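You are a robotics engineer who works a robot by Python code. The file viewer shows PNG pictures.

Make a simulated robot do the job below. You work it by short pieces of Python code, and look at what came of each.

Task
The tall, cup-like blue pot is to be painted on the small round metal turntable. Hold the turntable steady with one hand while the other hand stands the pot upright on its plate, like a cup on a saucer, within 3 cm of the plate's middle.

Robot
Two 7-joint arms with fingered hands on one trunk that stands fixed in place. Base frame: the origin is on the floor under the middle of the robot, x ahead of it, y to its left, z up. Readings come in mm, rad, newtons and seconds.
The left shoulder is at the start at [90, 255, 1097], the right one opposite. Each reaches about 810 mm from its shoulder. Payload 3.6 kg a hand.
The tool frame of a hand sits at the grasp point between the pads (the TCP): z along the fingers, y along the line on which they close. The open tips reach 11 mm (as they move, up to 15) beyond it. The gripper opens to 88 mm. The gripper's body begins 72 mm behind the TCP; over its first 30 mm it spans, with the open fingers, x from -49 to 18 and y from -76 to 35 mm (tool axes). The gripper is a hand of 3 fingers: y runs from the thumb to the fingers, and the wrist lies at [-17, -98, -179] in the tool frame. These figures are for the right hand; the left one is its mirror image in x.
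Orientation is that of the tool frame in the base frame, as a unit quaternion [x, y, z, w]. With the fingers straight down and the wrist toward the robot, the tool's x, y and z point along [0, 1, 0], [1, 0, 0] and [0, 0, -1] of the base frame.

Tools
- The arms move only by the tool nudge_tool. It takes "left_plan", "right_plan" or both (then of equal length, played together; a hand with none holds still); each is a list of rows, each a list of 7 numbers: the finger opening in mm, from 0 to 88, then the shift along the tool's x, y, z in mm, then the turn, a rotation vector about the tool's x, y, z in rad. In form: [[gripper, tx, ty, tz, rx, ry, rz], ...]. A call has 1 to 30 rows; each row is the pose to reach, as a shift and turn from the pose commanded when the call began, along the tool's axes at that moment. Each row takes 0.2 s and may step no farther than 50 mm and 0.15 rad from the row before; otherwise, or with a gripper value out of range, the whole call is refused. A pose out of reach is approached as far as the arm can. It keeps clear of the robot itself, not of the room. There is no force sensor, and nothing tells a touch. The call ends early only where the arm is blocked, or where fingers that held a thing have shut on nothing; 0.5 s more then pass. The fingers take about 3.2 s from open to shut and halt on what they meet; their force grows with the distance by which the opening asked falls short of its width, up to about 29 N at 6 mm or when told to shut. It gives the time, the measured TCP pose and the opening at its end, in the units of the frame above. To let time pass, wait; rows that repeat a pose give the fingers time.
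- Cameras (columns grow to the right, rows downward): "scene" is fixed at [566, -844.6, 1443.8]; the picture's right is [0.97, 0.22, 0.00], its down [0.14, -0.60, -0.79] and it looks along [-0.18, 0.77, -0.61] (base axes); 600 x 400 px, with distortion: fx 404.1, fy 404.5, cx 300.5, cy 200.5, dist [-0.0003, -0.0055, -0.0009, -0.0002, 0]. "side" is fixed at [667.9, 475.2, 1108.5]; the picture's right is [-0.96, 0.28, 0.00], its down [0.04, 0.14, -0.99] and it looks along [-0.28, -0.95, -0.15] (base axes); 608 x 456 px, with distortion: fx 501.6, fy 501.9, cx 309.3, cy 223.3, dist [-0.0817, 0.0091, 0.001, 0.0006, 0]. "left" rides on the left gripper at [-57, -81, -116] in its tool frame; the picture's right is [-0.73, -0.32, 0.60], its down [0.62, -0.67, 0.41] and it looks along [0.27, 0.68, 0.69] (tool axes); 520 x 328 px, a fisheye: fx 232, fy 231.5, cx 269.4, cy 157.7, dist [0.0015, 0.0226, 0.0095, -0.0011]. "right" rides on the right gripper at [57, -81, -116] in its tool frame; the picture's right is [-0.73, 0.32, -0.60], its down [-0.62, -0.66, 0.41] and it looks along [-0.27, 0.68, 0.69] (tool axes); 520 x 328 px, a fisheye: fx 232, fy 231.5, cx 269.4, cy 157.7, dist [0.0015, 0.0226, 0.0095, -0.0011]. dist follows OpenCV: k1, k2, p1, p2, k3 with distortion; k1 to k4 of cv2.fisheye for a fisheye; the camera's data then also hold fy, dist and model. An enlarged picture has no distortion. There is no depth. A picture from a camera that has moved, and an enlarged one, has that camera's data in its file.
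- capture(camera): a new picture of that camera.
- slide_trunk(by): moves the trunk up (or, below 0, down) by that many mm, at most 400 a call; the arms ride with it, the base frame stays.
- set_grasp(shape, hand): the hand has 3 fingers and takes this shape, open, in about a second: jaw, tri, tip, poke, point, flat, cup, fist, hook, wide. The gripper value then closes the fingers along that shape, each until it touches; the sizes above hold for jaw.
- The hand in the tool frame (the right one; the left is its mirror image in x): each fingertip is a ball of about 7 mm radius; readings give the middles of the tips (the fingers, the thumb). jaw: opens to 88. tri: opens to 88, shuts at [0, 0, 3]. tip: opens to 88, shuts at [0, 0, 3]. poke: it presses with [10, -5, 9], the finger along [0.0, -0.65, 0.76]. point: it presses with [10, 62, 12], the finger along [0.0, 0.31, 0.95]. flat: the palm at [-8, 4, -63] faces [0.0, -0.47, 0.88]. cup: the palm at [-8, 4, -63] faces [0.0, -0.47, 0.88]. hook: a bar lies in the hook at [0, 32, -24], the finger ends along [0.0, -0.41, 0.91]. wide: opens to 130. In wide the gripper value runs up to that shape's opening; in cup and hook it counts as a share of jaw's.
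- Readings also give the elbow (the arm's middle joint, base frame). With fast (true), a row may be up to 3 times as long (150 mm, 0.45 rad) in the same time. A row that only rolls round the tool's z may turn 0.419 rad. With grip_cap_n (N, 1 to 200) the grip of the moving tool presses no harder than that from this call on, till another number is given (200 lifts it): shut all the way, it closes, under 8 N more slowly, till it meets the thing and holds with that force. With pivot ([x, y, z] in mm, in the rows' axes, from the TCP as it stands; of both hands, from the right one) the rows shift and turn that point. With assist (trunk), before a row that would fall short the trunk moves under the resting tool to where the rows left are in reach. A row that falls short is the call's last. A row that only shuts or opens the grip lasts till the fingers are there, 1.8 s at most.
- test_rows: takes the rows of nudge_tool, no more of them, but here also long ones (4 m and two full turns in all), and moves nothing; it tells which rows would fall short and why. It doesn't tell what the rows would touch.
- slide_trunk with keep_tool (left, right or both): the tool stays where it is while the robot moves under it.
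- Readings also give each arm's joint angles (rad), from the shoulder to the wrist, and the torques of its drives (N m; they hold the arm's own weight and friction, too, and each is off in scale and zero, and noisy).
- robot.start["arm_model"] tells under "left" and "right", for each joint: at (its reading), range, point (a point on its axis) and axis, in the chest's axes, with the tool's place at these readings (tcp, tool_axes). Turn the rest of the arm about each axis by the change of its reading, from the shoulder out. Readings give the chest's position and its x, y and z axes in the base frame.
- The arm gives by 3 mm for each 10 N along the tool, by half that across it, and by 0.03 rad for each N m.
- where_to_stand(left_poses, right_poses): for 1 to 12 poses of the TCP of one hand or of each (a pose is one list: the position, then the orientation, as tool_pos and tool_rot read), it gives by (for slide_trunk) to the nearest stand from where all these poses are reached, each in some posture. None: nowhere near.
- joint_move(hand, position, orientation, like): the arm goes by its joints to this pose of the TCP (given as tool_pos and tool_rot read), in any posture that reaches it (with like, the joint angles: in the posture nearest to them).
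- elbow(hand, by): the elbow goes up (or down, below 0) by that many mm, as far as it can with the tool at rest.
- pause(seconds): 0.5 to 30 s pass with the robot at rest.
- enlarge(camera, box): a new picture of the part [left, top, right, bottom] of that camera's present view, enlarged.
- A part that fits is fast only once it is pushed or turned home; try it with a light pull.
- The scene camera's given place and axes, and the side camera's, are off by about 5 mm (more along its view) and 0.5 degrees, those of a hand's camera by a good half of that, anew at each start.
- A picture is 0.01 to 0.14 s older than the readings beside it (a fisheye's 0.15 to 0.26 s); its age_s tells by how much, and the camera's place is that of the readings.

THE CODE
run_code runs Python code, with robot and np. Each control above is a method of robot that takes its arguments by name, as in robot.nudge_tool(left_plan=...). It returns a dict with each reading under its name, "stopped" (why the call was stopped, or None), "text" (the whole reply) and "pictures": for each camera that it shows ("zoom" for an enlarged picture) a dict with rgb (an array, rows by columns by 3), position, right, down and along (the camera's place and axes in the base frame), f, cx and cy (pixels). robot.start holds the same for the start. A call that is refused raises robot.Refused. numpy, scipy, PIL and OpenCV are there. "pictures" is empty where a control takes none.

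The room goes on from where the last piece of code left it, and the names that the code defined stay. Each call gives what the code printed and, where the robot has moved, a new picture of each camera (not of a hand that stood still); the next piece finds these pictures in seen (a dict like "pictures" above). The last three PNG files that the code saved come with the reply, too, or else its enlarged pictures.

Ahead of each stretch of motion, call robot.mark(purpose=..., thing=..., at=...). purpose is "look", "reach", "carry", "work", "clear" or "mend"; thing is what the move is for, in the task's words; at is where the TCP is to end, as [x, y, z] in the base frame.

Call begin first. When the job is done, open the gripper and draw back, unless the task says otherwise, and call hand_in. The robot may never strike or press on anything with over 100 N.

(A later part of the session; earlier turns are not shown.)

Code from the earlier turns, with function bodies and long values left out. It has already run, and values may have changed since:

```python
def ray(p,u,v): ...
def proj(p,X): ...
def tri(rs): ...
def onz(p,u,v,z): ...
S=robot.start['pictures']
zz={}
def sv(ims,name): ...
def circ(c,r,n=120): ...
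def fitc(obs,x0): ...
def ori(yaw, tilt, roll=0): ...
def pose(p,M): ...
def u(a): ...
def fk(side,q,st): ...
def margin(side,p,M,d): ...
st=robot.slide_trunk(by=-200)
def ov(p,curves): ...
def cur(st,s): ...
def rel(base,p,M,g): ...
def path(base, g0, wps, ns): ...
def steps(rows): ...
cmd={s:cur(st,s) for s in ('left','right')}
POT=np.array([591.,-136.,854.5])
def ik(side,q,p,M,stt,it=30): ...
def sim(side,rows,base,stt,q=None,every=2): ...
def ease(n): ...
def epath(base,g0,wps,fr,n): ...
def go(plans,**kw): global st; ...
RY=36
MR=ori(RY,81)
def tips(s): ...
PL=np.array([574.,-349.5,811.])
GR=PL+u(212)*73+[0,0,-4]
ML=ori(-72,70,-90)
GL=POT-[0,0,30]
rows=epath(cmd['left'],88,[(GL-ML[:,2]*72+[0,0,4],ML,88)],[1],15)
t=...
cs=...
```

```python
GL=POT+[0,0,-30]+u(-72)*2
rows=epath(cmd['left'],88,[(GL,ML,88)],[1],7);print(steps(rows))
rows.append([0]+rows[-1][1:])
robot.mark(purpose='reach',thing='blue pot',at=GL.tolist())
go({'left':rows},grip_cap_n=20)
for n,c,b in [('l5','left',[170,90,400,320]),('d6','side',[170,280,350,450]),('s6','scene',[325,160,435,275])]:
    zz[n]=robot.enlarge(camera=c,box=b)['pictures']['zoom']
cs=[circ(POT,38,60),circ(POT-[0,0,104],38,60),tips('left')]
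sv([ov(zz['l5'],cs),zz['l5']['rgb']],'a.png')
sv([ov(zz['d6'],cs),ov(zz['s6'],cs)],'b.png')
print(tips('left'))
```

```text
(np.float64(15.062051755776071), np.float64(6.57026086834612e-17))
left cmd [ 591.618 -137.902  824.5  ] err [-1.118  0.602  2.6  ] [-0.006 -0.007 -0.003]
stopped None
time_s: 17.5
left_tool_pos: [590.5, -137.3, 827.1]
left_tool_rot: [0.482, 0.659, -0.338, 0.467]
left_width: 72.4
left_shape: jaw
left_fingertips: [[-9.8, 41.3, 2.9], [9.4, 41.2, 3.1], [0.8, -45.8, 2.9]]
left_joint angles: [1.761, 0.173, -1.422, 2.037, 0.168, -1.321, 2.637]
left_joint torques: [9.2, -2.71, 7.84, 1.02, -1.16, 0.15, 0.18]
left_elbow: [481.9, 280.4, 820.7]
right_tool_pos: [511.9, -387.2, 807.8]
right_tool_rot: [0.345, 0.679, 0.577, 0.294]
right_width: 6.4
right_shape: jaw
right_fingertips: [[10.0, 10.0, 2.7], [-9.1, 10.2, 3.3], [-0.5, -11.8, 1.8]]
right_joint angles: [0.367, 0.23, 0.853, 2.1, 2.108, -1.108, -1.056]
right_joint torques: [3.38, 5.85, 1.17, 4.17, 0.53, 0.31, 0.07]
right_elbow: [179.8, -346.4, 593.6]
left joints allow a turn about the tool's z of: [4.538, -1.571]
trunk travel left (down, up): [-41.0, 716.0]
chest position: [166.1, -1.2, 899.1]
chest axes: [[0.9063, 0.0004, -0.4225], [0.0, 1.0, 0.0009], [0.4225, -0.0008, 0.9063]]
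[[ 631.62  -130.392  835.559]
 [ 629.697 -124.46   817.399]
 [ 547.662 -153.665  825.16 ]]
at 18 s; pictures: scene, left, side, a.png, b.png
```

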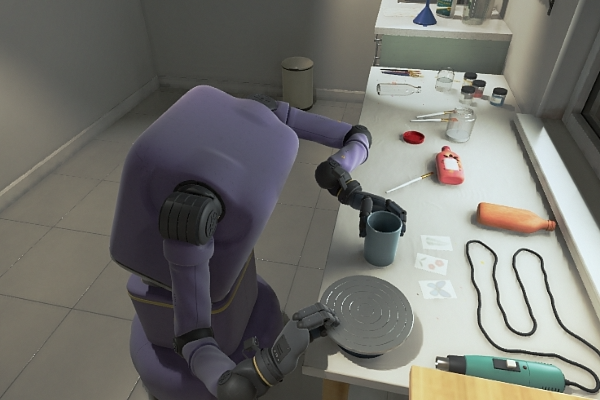

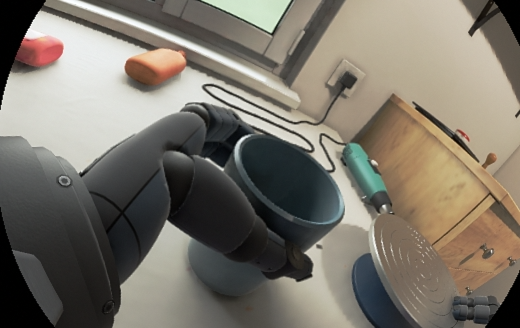

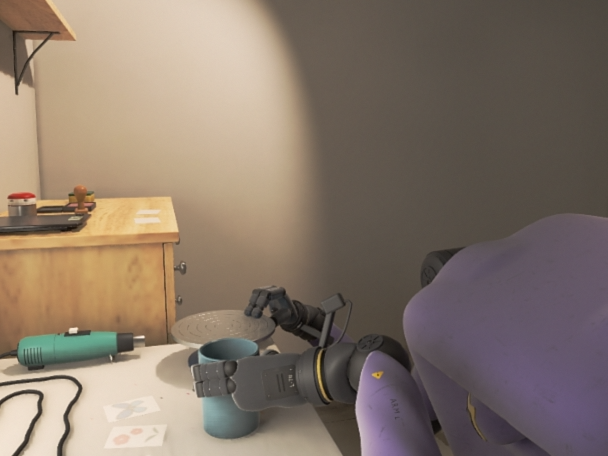

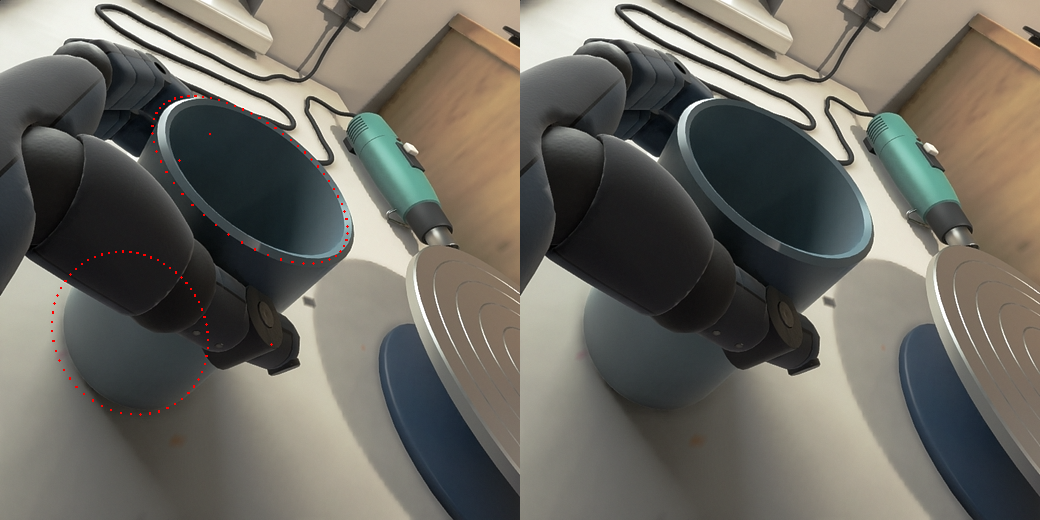

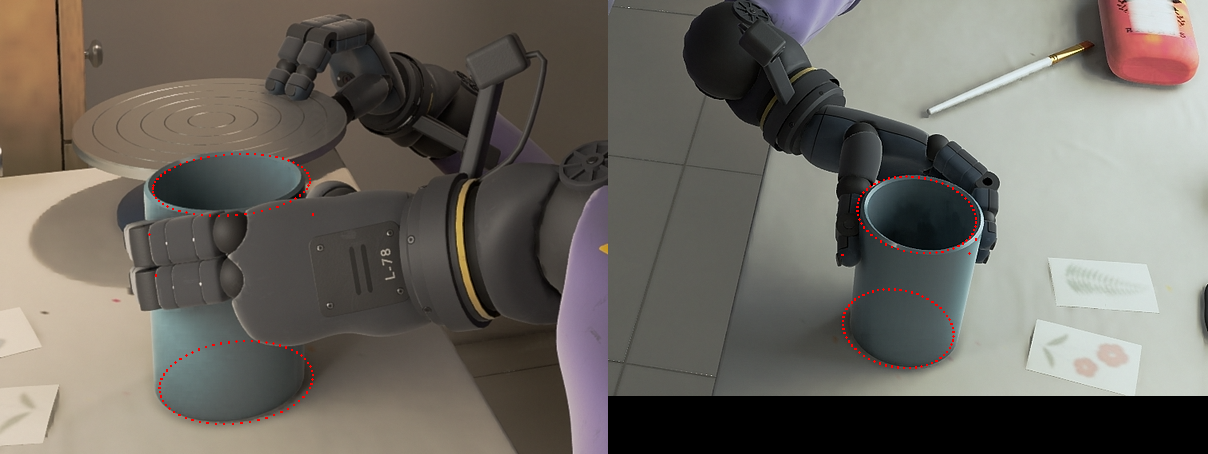

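```python
pg,Mg=cur(st,'left');grasp_st=st
potT=Mg.T@(np.array([589.3,-137,854.5])-pg);upT=Mg.T@np.array([0,0,1.])
p0=cmd['left'][0]
M1=ori(-99,70,-90)
end=np.array([PL[0]+2,PL[1]-1,p0[2]+73])
wps=[(p0+[0,-4,45],ori(-73,70,-90),0),(p0+[-3,-50,86],ori(-79,70,-90),0),(np.array([end[0]+2,end[1]+35,p0[2]+86]),ori(-96,70,-90),0),(end,M1,0)]
rows=epath(cmd['left'],0,wps,[.17,.4,.86,1],18);print(steps(rows))
t=robot.test_rows(left_plan=rows+[rel(cmd['left'],end-[0,0,16],M1,0)])['text'];print(t)
sim('left',rows,cmd['left'],st,every=2)
if t.startswith('every'):
    robot.mark(purpose='carry',thing='blue pot',at=(end-[0,0,12]).tolist())
    go({'left':rows})
    for n,c,b in [('l6','left',[170,90,400,320]),('d7','side',[150,235,320,365]),('s7','scene',[300,230,430,365]),('r7','right',[130,60,330,280])]:
        zz[n]=robot.enlarge(camera=c,box=b)['pictures']['zoom']
    p,M=cur(st,'left');top=p+M@potT;print(top,M@upT)
    cs=[circ(top,37.5,60),circ(top-104*(M@upT),37.5,60),[PL]]
    sv([ov(zz['l6'],cs),zz['r7']['rgb']],'a.png')
    sv([ov(zz['d7'],cs),ov(zz['s7'],cs)],'b.png')
```

```text
(np.float64(19.05111830606624), np.float64(0.04511873601040733))
every row is in reach
left fingertips at the last pose, as now bent (base frame): [[615.0, -362.0, 894.0], [616.0, -356.0, 875.0], [530.0, -345.0, 884.0]]
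2 tcp [ 591. -137.  842.] elbow [487. 279. 830.] wrist [445.  -1. 888.] [ 1.79  0.17 -1.4   2.02  0.22 -1.32  2.62] 0.0
4 tcp [ 592. -144.  874.] elbow [491. 272. 850.] wrist [448.  -5. 919.] [ 1.85  0.15 -1.35  2.    0.3  -1.32  2.58] 0.0
6 tcp [ 591. -168.  899.] elbow [493. 254. 868.] wrist [454. -22. 945.] [ 1.9   0.09 -1.31  1.92  0.38 -1.27  2.53] 0.0
8 tcp [ 588. -196.  913.] elbow [493. 235. 878.] wrist [462. -41. 959.] [ 1.93  0.02 -1.29  1.82  0.43 -1.19  2.48] 0.0
10 tcp [ 585. -229.  919.] elbow [491. 213. 883.] wrist [472. -64. 964.] [ 1.95 -0.05 -1.29  1.71  0.48 -1.08  2.42] 0.0
12 tcp [ 582. -266.  919.] elbow [487. 187. 888.] wrist [484. -92. 965.] [ 1.96 -0.13 -1.3   1.56  0.54 -0.95  2.35] 0.0
14 tcp [ 579. -303.  914.] elbow [479. 159. 890.] wrist [ 496. -122.  960.] [ 1.97 -0.22 -1.32  1.41  0.6  -0.82  2.26] 0.0
16 tcp [ 577. -335.  904.] elbow [469. 132. 890.] wrist [ 503. -149.  949.] [ 1.97 -0.31 -1.34  1.25  0.65 -0.71  2.19] 0.0
18 tcp [ 576. -350.  898.] elbow [463. 118. 890.] wrist [ 507. -163.  943.] [ 1.97 -0.36 -1.35  1.17  0.67 -0.66  2.15] 0.0
left cmd [ 576.  -350.5  897.5] err [-1.7  0.2  3. ] [-0.008 -0.006  0.002]
stopped None
time_s: 21.9
left_tool_pos: [574.3, -350.3, 900.5]
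left_tool_rot: [0.622, 0.53, -0.436, 0.377]
left_width: 72.5
left_shape: jaw
left_fingertips: [[-10.2, 41.5, 4.2], [10.7, 40.4, 4.1], [-0.5, -47.2, 2.7]]
left_joint angles: [2.157, -0.335, -1.55, 1.197, 0.707, -0.56, 2.423]
left_joint torques: [10.48, 0.03, 8.98, -0.4, -0.86, 0.65, 0.24]
left_elbow: [459.8, 123.8, 937.2]
right_tool_pos: [512.0, -387.3, 807.9]
right_tool_rot: [0.345, 0.679, 0.577, 0.294]
right_width: 6.3
right_shape: jaw
right_fingertips: [[9.7, 8.7, 2.3], [-9.1, 10.2, 3.3], [1.2, -11.9, 2.3]]
right_joint angles: [0.367, 0.23, 0.852, 2.101, 2.107, -1.108, -1.056]
right_joint torques: [3.08, 5.45, 1.34, 3.94, 0.37, 0.22, 0.04]
right_elbow: [179.2, -349.1, 595.3]
left joints allow a turn about the tool's z of: [1.047, -0.349]
trunk travel left (down, up): [-41.0, 716.0]
chest position: [166.2, -1.8, 899.4]
chest axes: [[0.9064, 0.0006, -0.4224], [0.0, 1.0, 0.0016], [0.4224, -0.0014, 0.9064]]
[ 573.301 -349.511  927.898] [-0.002 -0.001  1.   ]
at 22 s; pictures: scene, left, side, a.png, b.png
```

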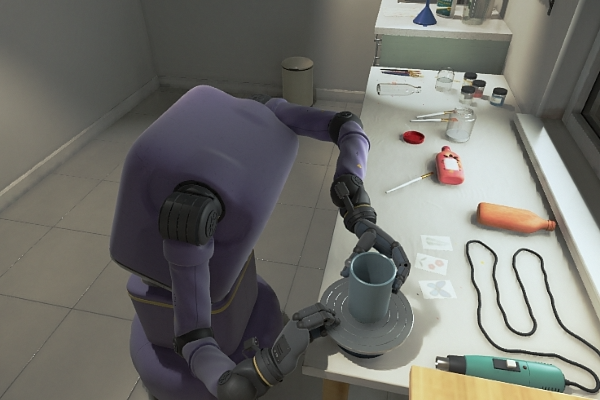

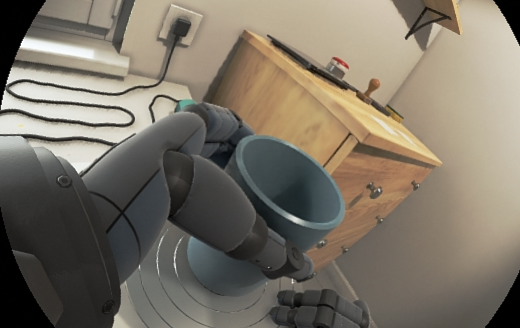

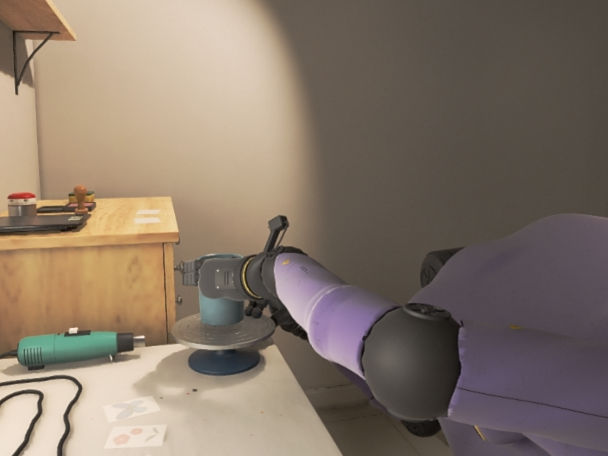

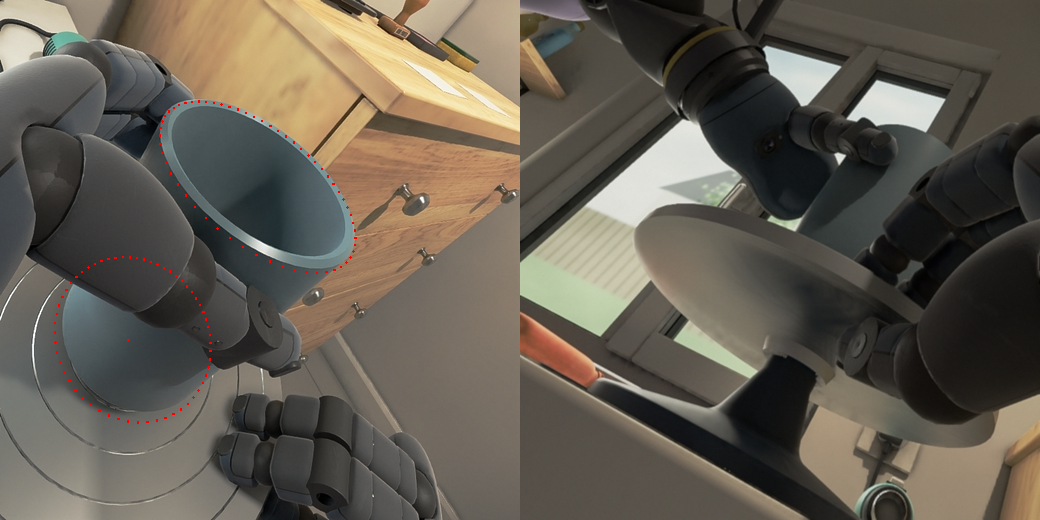

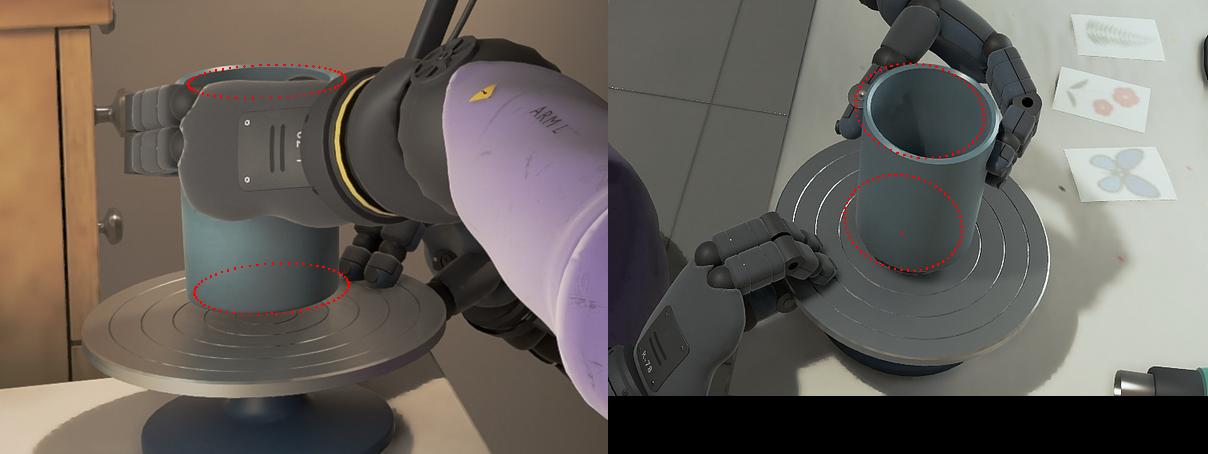

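```python
tq_air=np.array(st['left_joint torques'])
end2=cmd['left'][0]+[-1,0,-14.5]
rows=epath(cmd['left'],0,[(end2,M1,0)],[1],6)
robot.mark(purpose='carry',thing='blue pot',at=end2.tolist())
go({'left':rows})
for n,c,b in [('l8','left',[170,90,400,320]),('d8','side',[150,235,320,365]),('s8','scene',[300,230,430,365]),('d9','side',[180,295,270,355])]:
    zz[n]=robot.enlarge(camera=c,box=b)['pictures']['zoom']
sv([zz['l8']['rgb'],zz['d9']['rgb']],'a.png')
sv([zz['d8']['rgb'],zz['s8']['rgb']],'b.png')
print(np.array(st['left_joint torques'])-tq_air)
```

```text
left cmd [ 575.  -350.5  883. ] err [-0.8  0.8  5.5] [-0.011 -0.006  0.001]
stopped None
time_s: 23.3
left_tool_pos: [574.2, -349.7, 888.5]
left_tool_rot: [0.622, 0.529, -0.437, 0.378]
left_width: 72.5
left_shape: jaw
left_fingertips: [[-10.2, 41.5, 4.2], [10.7, 40.4, 4.1], [-0.5, -47.2, 2.7]]
left_joint angles: [2.117, -0.33, -1.55, 1.215, 0.651, -0.569, 2.44]
left_joint torques: [9.13, -1.0, 7.67, 0.12, -0.59, 0.35, 0.23]
left_elbow: [462.5, 125.4, 926.7]
right_tool_pos: [512.0, -387.2, 807.9]
right_tool_rot: [0.345, 0.679, 0.578, 0.294]
right_width: 6.3
right_shape: jaw
right_fingertips: [[9.7, 8.7, 2.3], [-10.6, 9.1, 2.5], [1.2, -11.9, 2.3]]
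right_joint angles: [0.367, 0.23, 0.852, 2.101, 2.107, -1.108, -1.056]
right_joint torques: [2.96, 5.4, 1.19, 3.74, 0.44, 0.26, 0.02]
right_elbow: [179.2, -349.1, 595.3]
left joints allow a turn about the tool's z of: [1.047, -0.524]
trunk travel left (down, up): [-41.0, 716.0]
chest position: [166.0, -1.7, 899.5]
chest axes: [[0.9065, 0.0007, -0.4222], [0.0, 1.0, 0.0015], [0.4222, -0.0013, 0.9065]]
[-1.35 -1.03 -1.31  0.52  0.27 -0.3  -0.01]
at 23 s; pictures: scene, left, side, a.png, b.png
```

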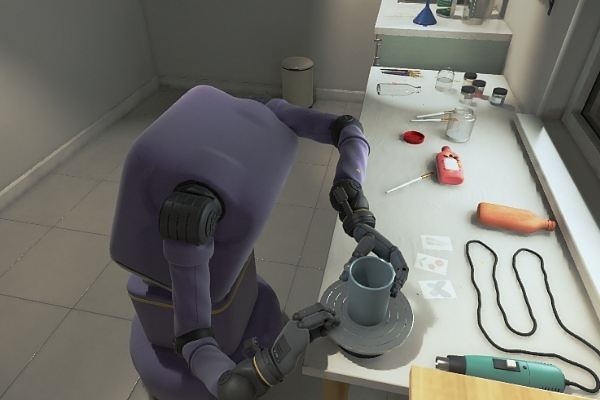

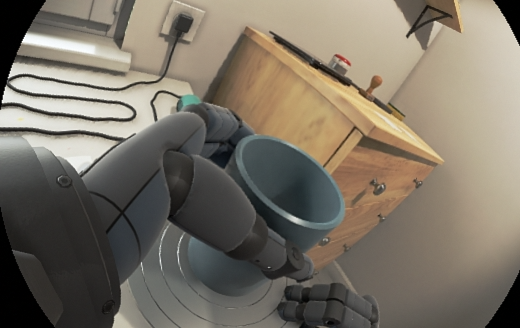

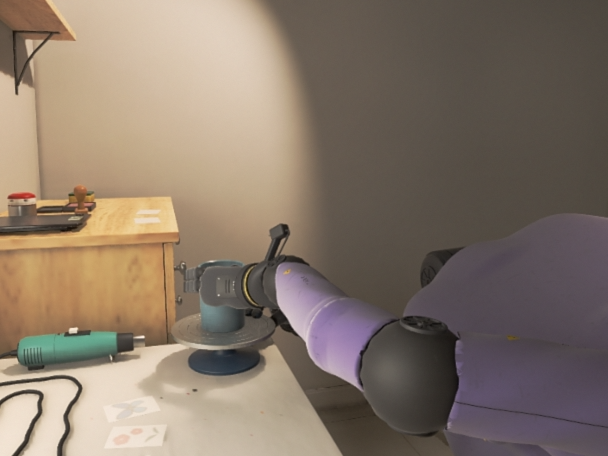

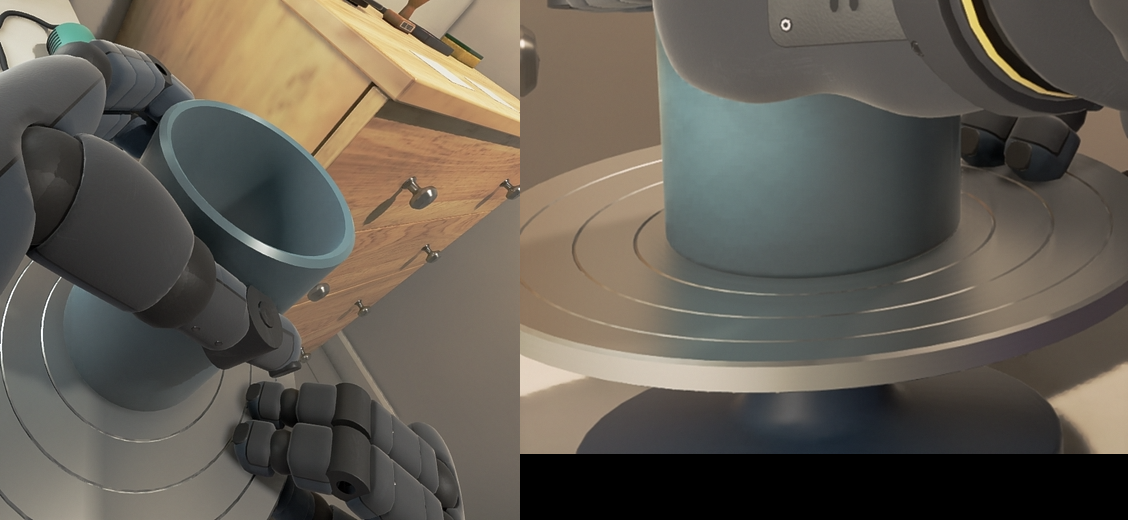

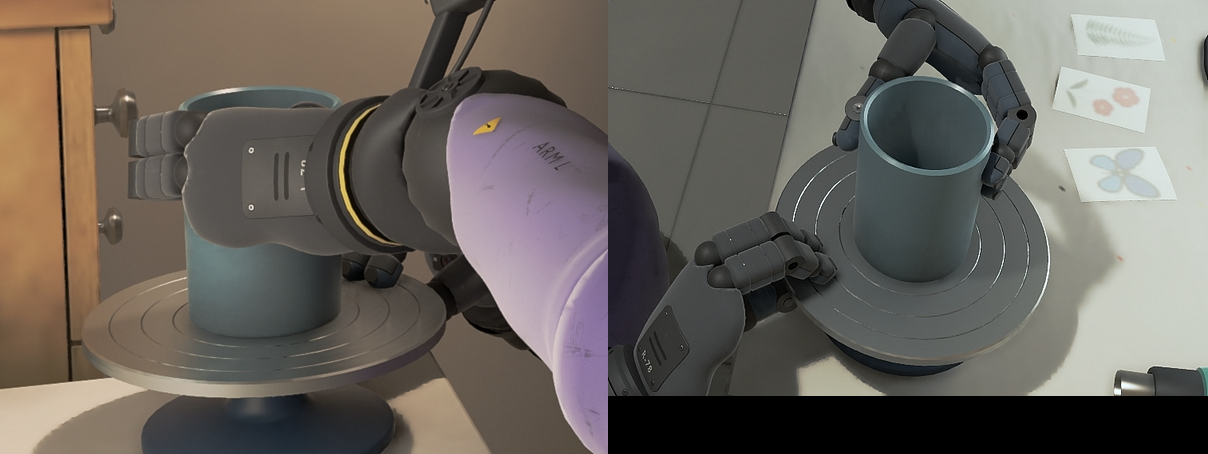

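```python
p0=cmd['left'][0]
w1=p0-M1[:,2]*60-M1[:,1]*1.5
w2=p0-M1[:,2]*150-M1[:,1]*25+[0,0,10]
rows=[[88,0,0,0,0,0,0]]+epath(cmd['left'],88,[(w1,M1,88),(w2,ori(-90,70,-90),88)],[.45,1],10);print(steps(rows))
t=robot.test_rows(left_plan=rows)['text'];print(t)
if t.startswith('every'):
    robot.mark(purpose='clear',thing='blue pot',at=w2.tolist())
    go({'left':rows})
    for n,c,b in [('d10','side',[150,235,320,365]),('s10','scene',[300,230,430,365])]:
        zz[n]=robot.enlarge(camera=c,box=b)['pictures']['zoom']
    sv([zz['d10']['rgb'],zz['s10']['rgb']],'b.png')
```

```text
(np.float64(23.266159938509265), np.float64(0.047092172935866025))
every row is in reach
left fingertips at the last pose, as now bent (base frame): [[612.0, -213.0, 955.0], [612.0, -207.0, 936.0], [524.0, -209.0, 946.0]]
left cmd [ 572.358 -207.371  944.303] err [-2.458  1.371  2.197] [-0.006 -0.004 -0.004]
stopped None
time_s: 27.2
left_tool_pos: [569.9, -206.0, 946.5]
left_tool_rot: [0.58, 0.576, -0.407, 0.408]
left_width: 81.0
left_shape: jaw
left_fingertips: [[-11.3, 51.8, 4.2], [10.8, 52.8, 3.8], [-0.8, -52.9, 1.5]]
left_joint angles: [2.224, 0.101, -1.457, 1.803, 0.661, -0.888, 2.594]
left_joint torques: [9.64, -1.48, 8.07, -1.02, -0.78, 0.31, 0.12]
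left_elbow: [486.9, 255.5, 963.6]
right_tool_pos: [511.9, -387.4, 808.0]
right_tool_rot: [0.346, 0.678, 0.578, 0.296]
right_width: 5.3
right_shape: jaw
right_fingertips: [[9.7, 8.7, 2.3], [-10.6, 9.1, 2.5], [0.3, -12.2, 3.0]]
right_joint angles: [0.367, 0.232, 0.853, 2.101, 2.108, -1.107, -1.054]
right_joint torques: [2.71, 5.87, 1.17, 4.09, 0.36, 0.24, 0.04]
right_elbow: [180.3, -348.0, 592.2]
left joints allow a turn about the tool's z of: [6.283, -2.269]
trunk travel left (down, up): [-41.0, 716.0]
chest position: [166.2, -1.3, 898.9]
chest axes: [[0.9062, 0.0004, -0.4228], [0.0, 1.0, 0.001], [0.4228, -0.0009, 0.9062]]
at 28 s; pictures: scene, left, side, b.png
```

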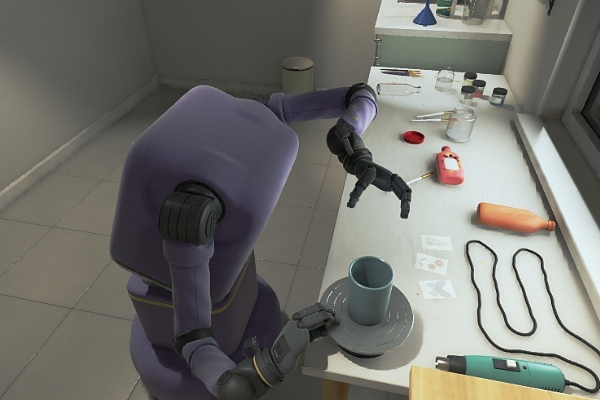

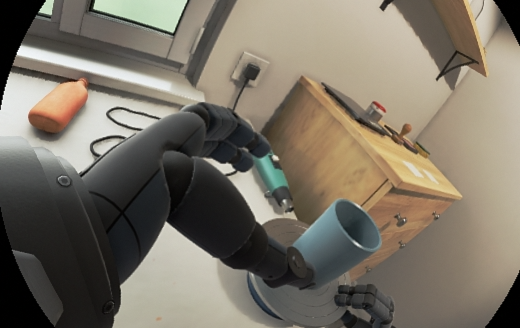

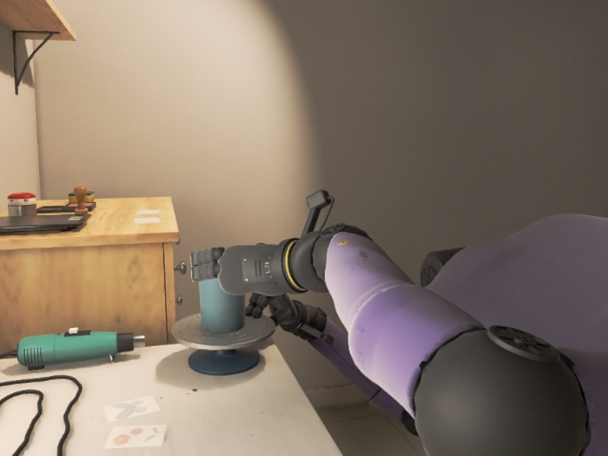

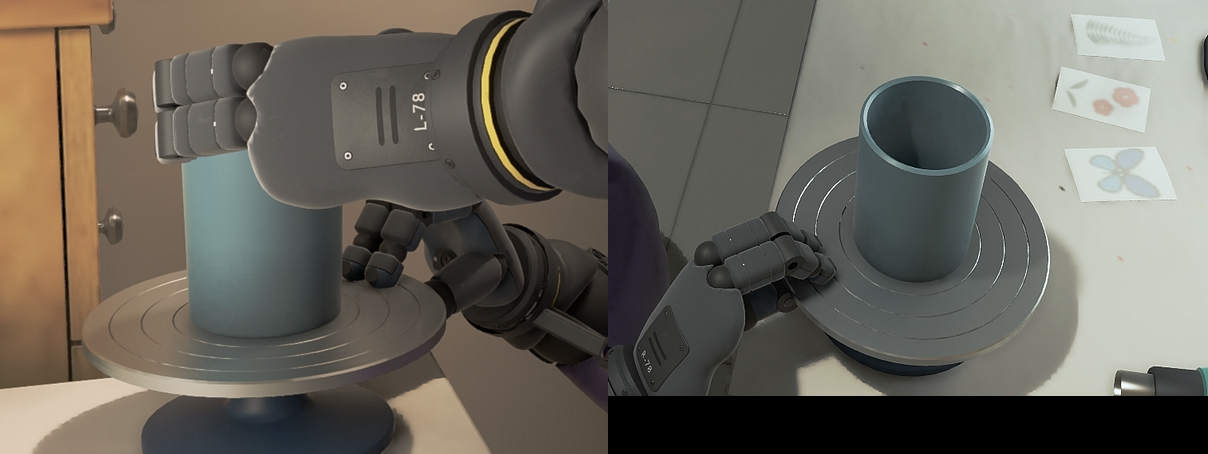

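```python
p0=cmd['right'][0]
w1=p0-u(RY)*55
w2=p0-u(RY+6)*125+[0,0,25]
rows=[[34,0,0,0,0,0,0]]+epath(cmd['right'],34,[(w1,MR,48),(w2,MR,88)],[.45,1],11);print(steps(rows))
t=robot.test_rows(right_plan=rows)['text'];print(t)
if t.startswith('every'):
    robot.mark(purpose='clear',thing='turntable',at=w2.tolist())
    go({'right':rows})
    for n,c,b in [('d11','side',[150,235,320,365]),('s11','scene',[300,230,430,365])]:
        zz[n]=robot.enlarge(camera=c,box=b)['pictures']['zoom']
    sv([zz['d11']['rgb'],zz['s11']['rgb']],'b.png')
    now=robot.capture(camera='scene')['pictures']['scene']
    sv([S['scene']['rgb'],now['rgb']],'a.png')
    print('pot rim middle',onz(zz['s11'],319,126,914),'plate middle',onz(zz['st'],292.5,178,810))
```

```text
(np.float64(15.7927292165539), np.float64(3.400894205850058e-18))
every row is in reach
right fingertips at the last pose, as now bent (base frame): [[417.0, -460.0, 842.0], [429.0, -476.0, 843.0], [419.0, -470.0, 822.0]]
right cmd [ 420.199 -472.325  832.   ] err [-0.599  0.625  2.5  ] [-0.002  0.002  0.004]
stopped None
time_s: 33.3
left_tool_pos: [569.8, -206.2, 947.0]
left_tool_rot: [0.58, 0.576, -0.407, 0.408]
left_width: 81.0
left_shape: jaw
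left_fingertips: [[-11.3, 51.8, 4.2], [10.8, 52.8, 3.8], [-0.8, -52.9, 1.5]]
left_joint angles: [2.225, 0.101, -1.457, 1.803, 0.663, -0.887, 2.592]
left_joint torques: [9.43, -0.77, 8.09, -0.73, -0.88, 0.18, 0.17]
left_elbow: [486.9, 255.5, 963.6]
right_tool_pos: [419.6, -471.7, 834.5]
right_tool_rot: [0.344, 0.679, 0.578, 0.293]
right_width: 88.0
right_shape: jaw
right_fingertips: [[10.2, 50.8, 2.9], [-10.5, 51.1, 2.9], [0.3, -51.7, 1.3]]
right_joint angles: [0.258, 0.363, 1.197, 1.995, 2.358, -1.297, -0.958]
right_joint torques: [0.41, 8.16, 1.84, 3.94, 0.54, 0.4, 0.1]
right_elbow: [140.0, -390.6, 613.3]
right joints allow a turn about the tool's z of: [1.571, -2.443]
trunk travel left (down, up): [-41.0, 716.0]
chest position: [166.0, -1.6, 898.9]
chest axes: [[0.9063, 0.0006, -0.4227], [0.0, 1.0, 0.0013], [0.4227, -0.0012, 0.9063]]
pot rim middle [ 579.133 -348.908  914.   ] plate middle [ 578.969 -348.054  810.   ]
at 34 s; pictures: scene, right, side, b.png, a.png
```

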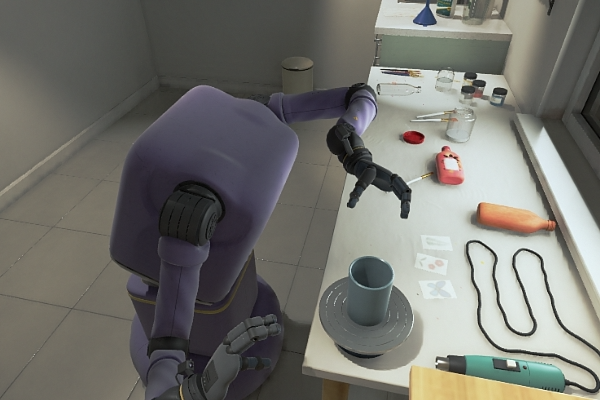

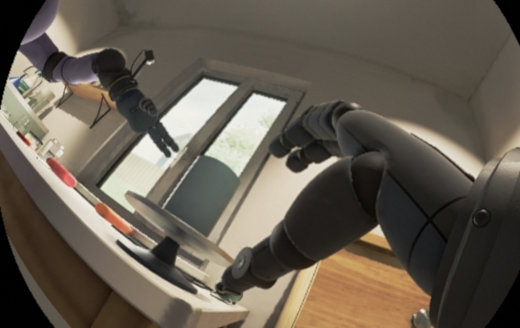

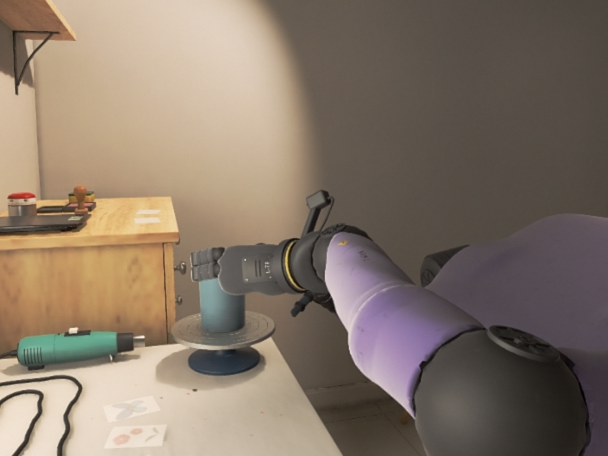

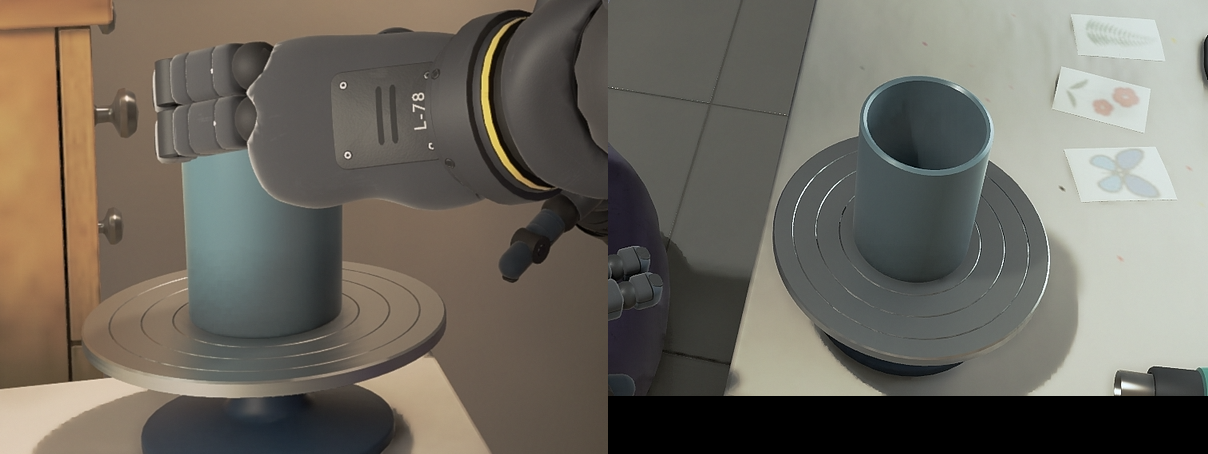

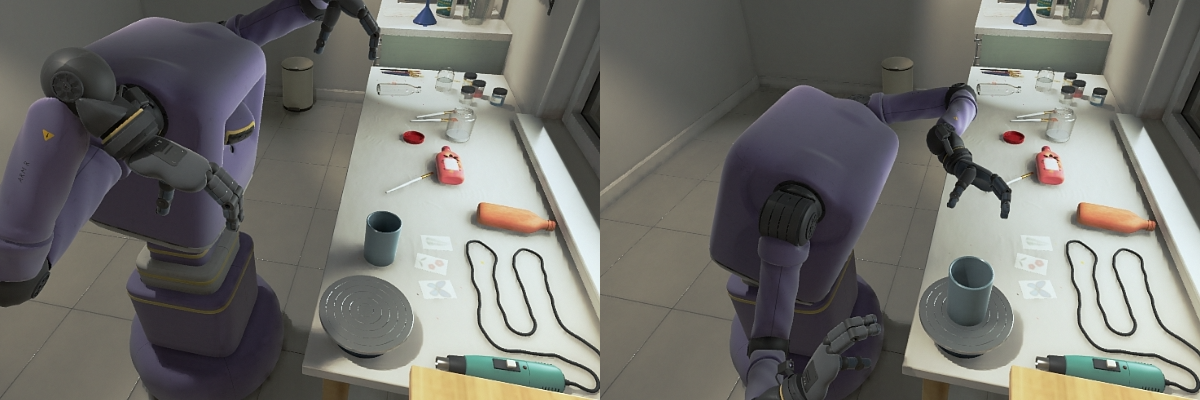

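Request:
hand_in()

```text
Handed in.
```

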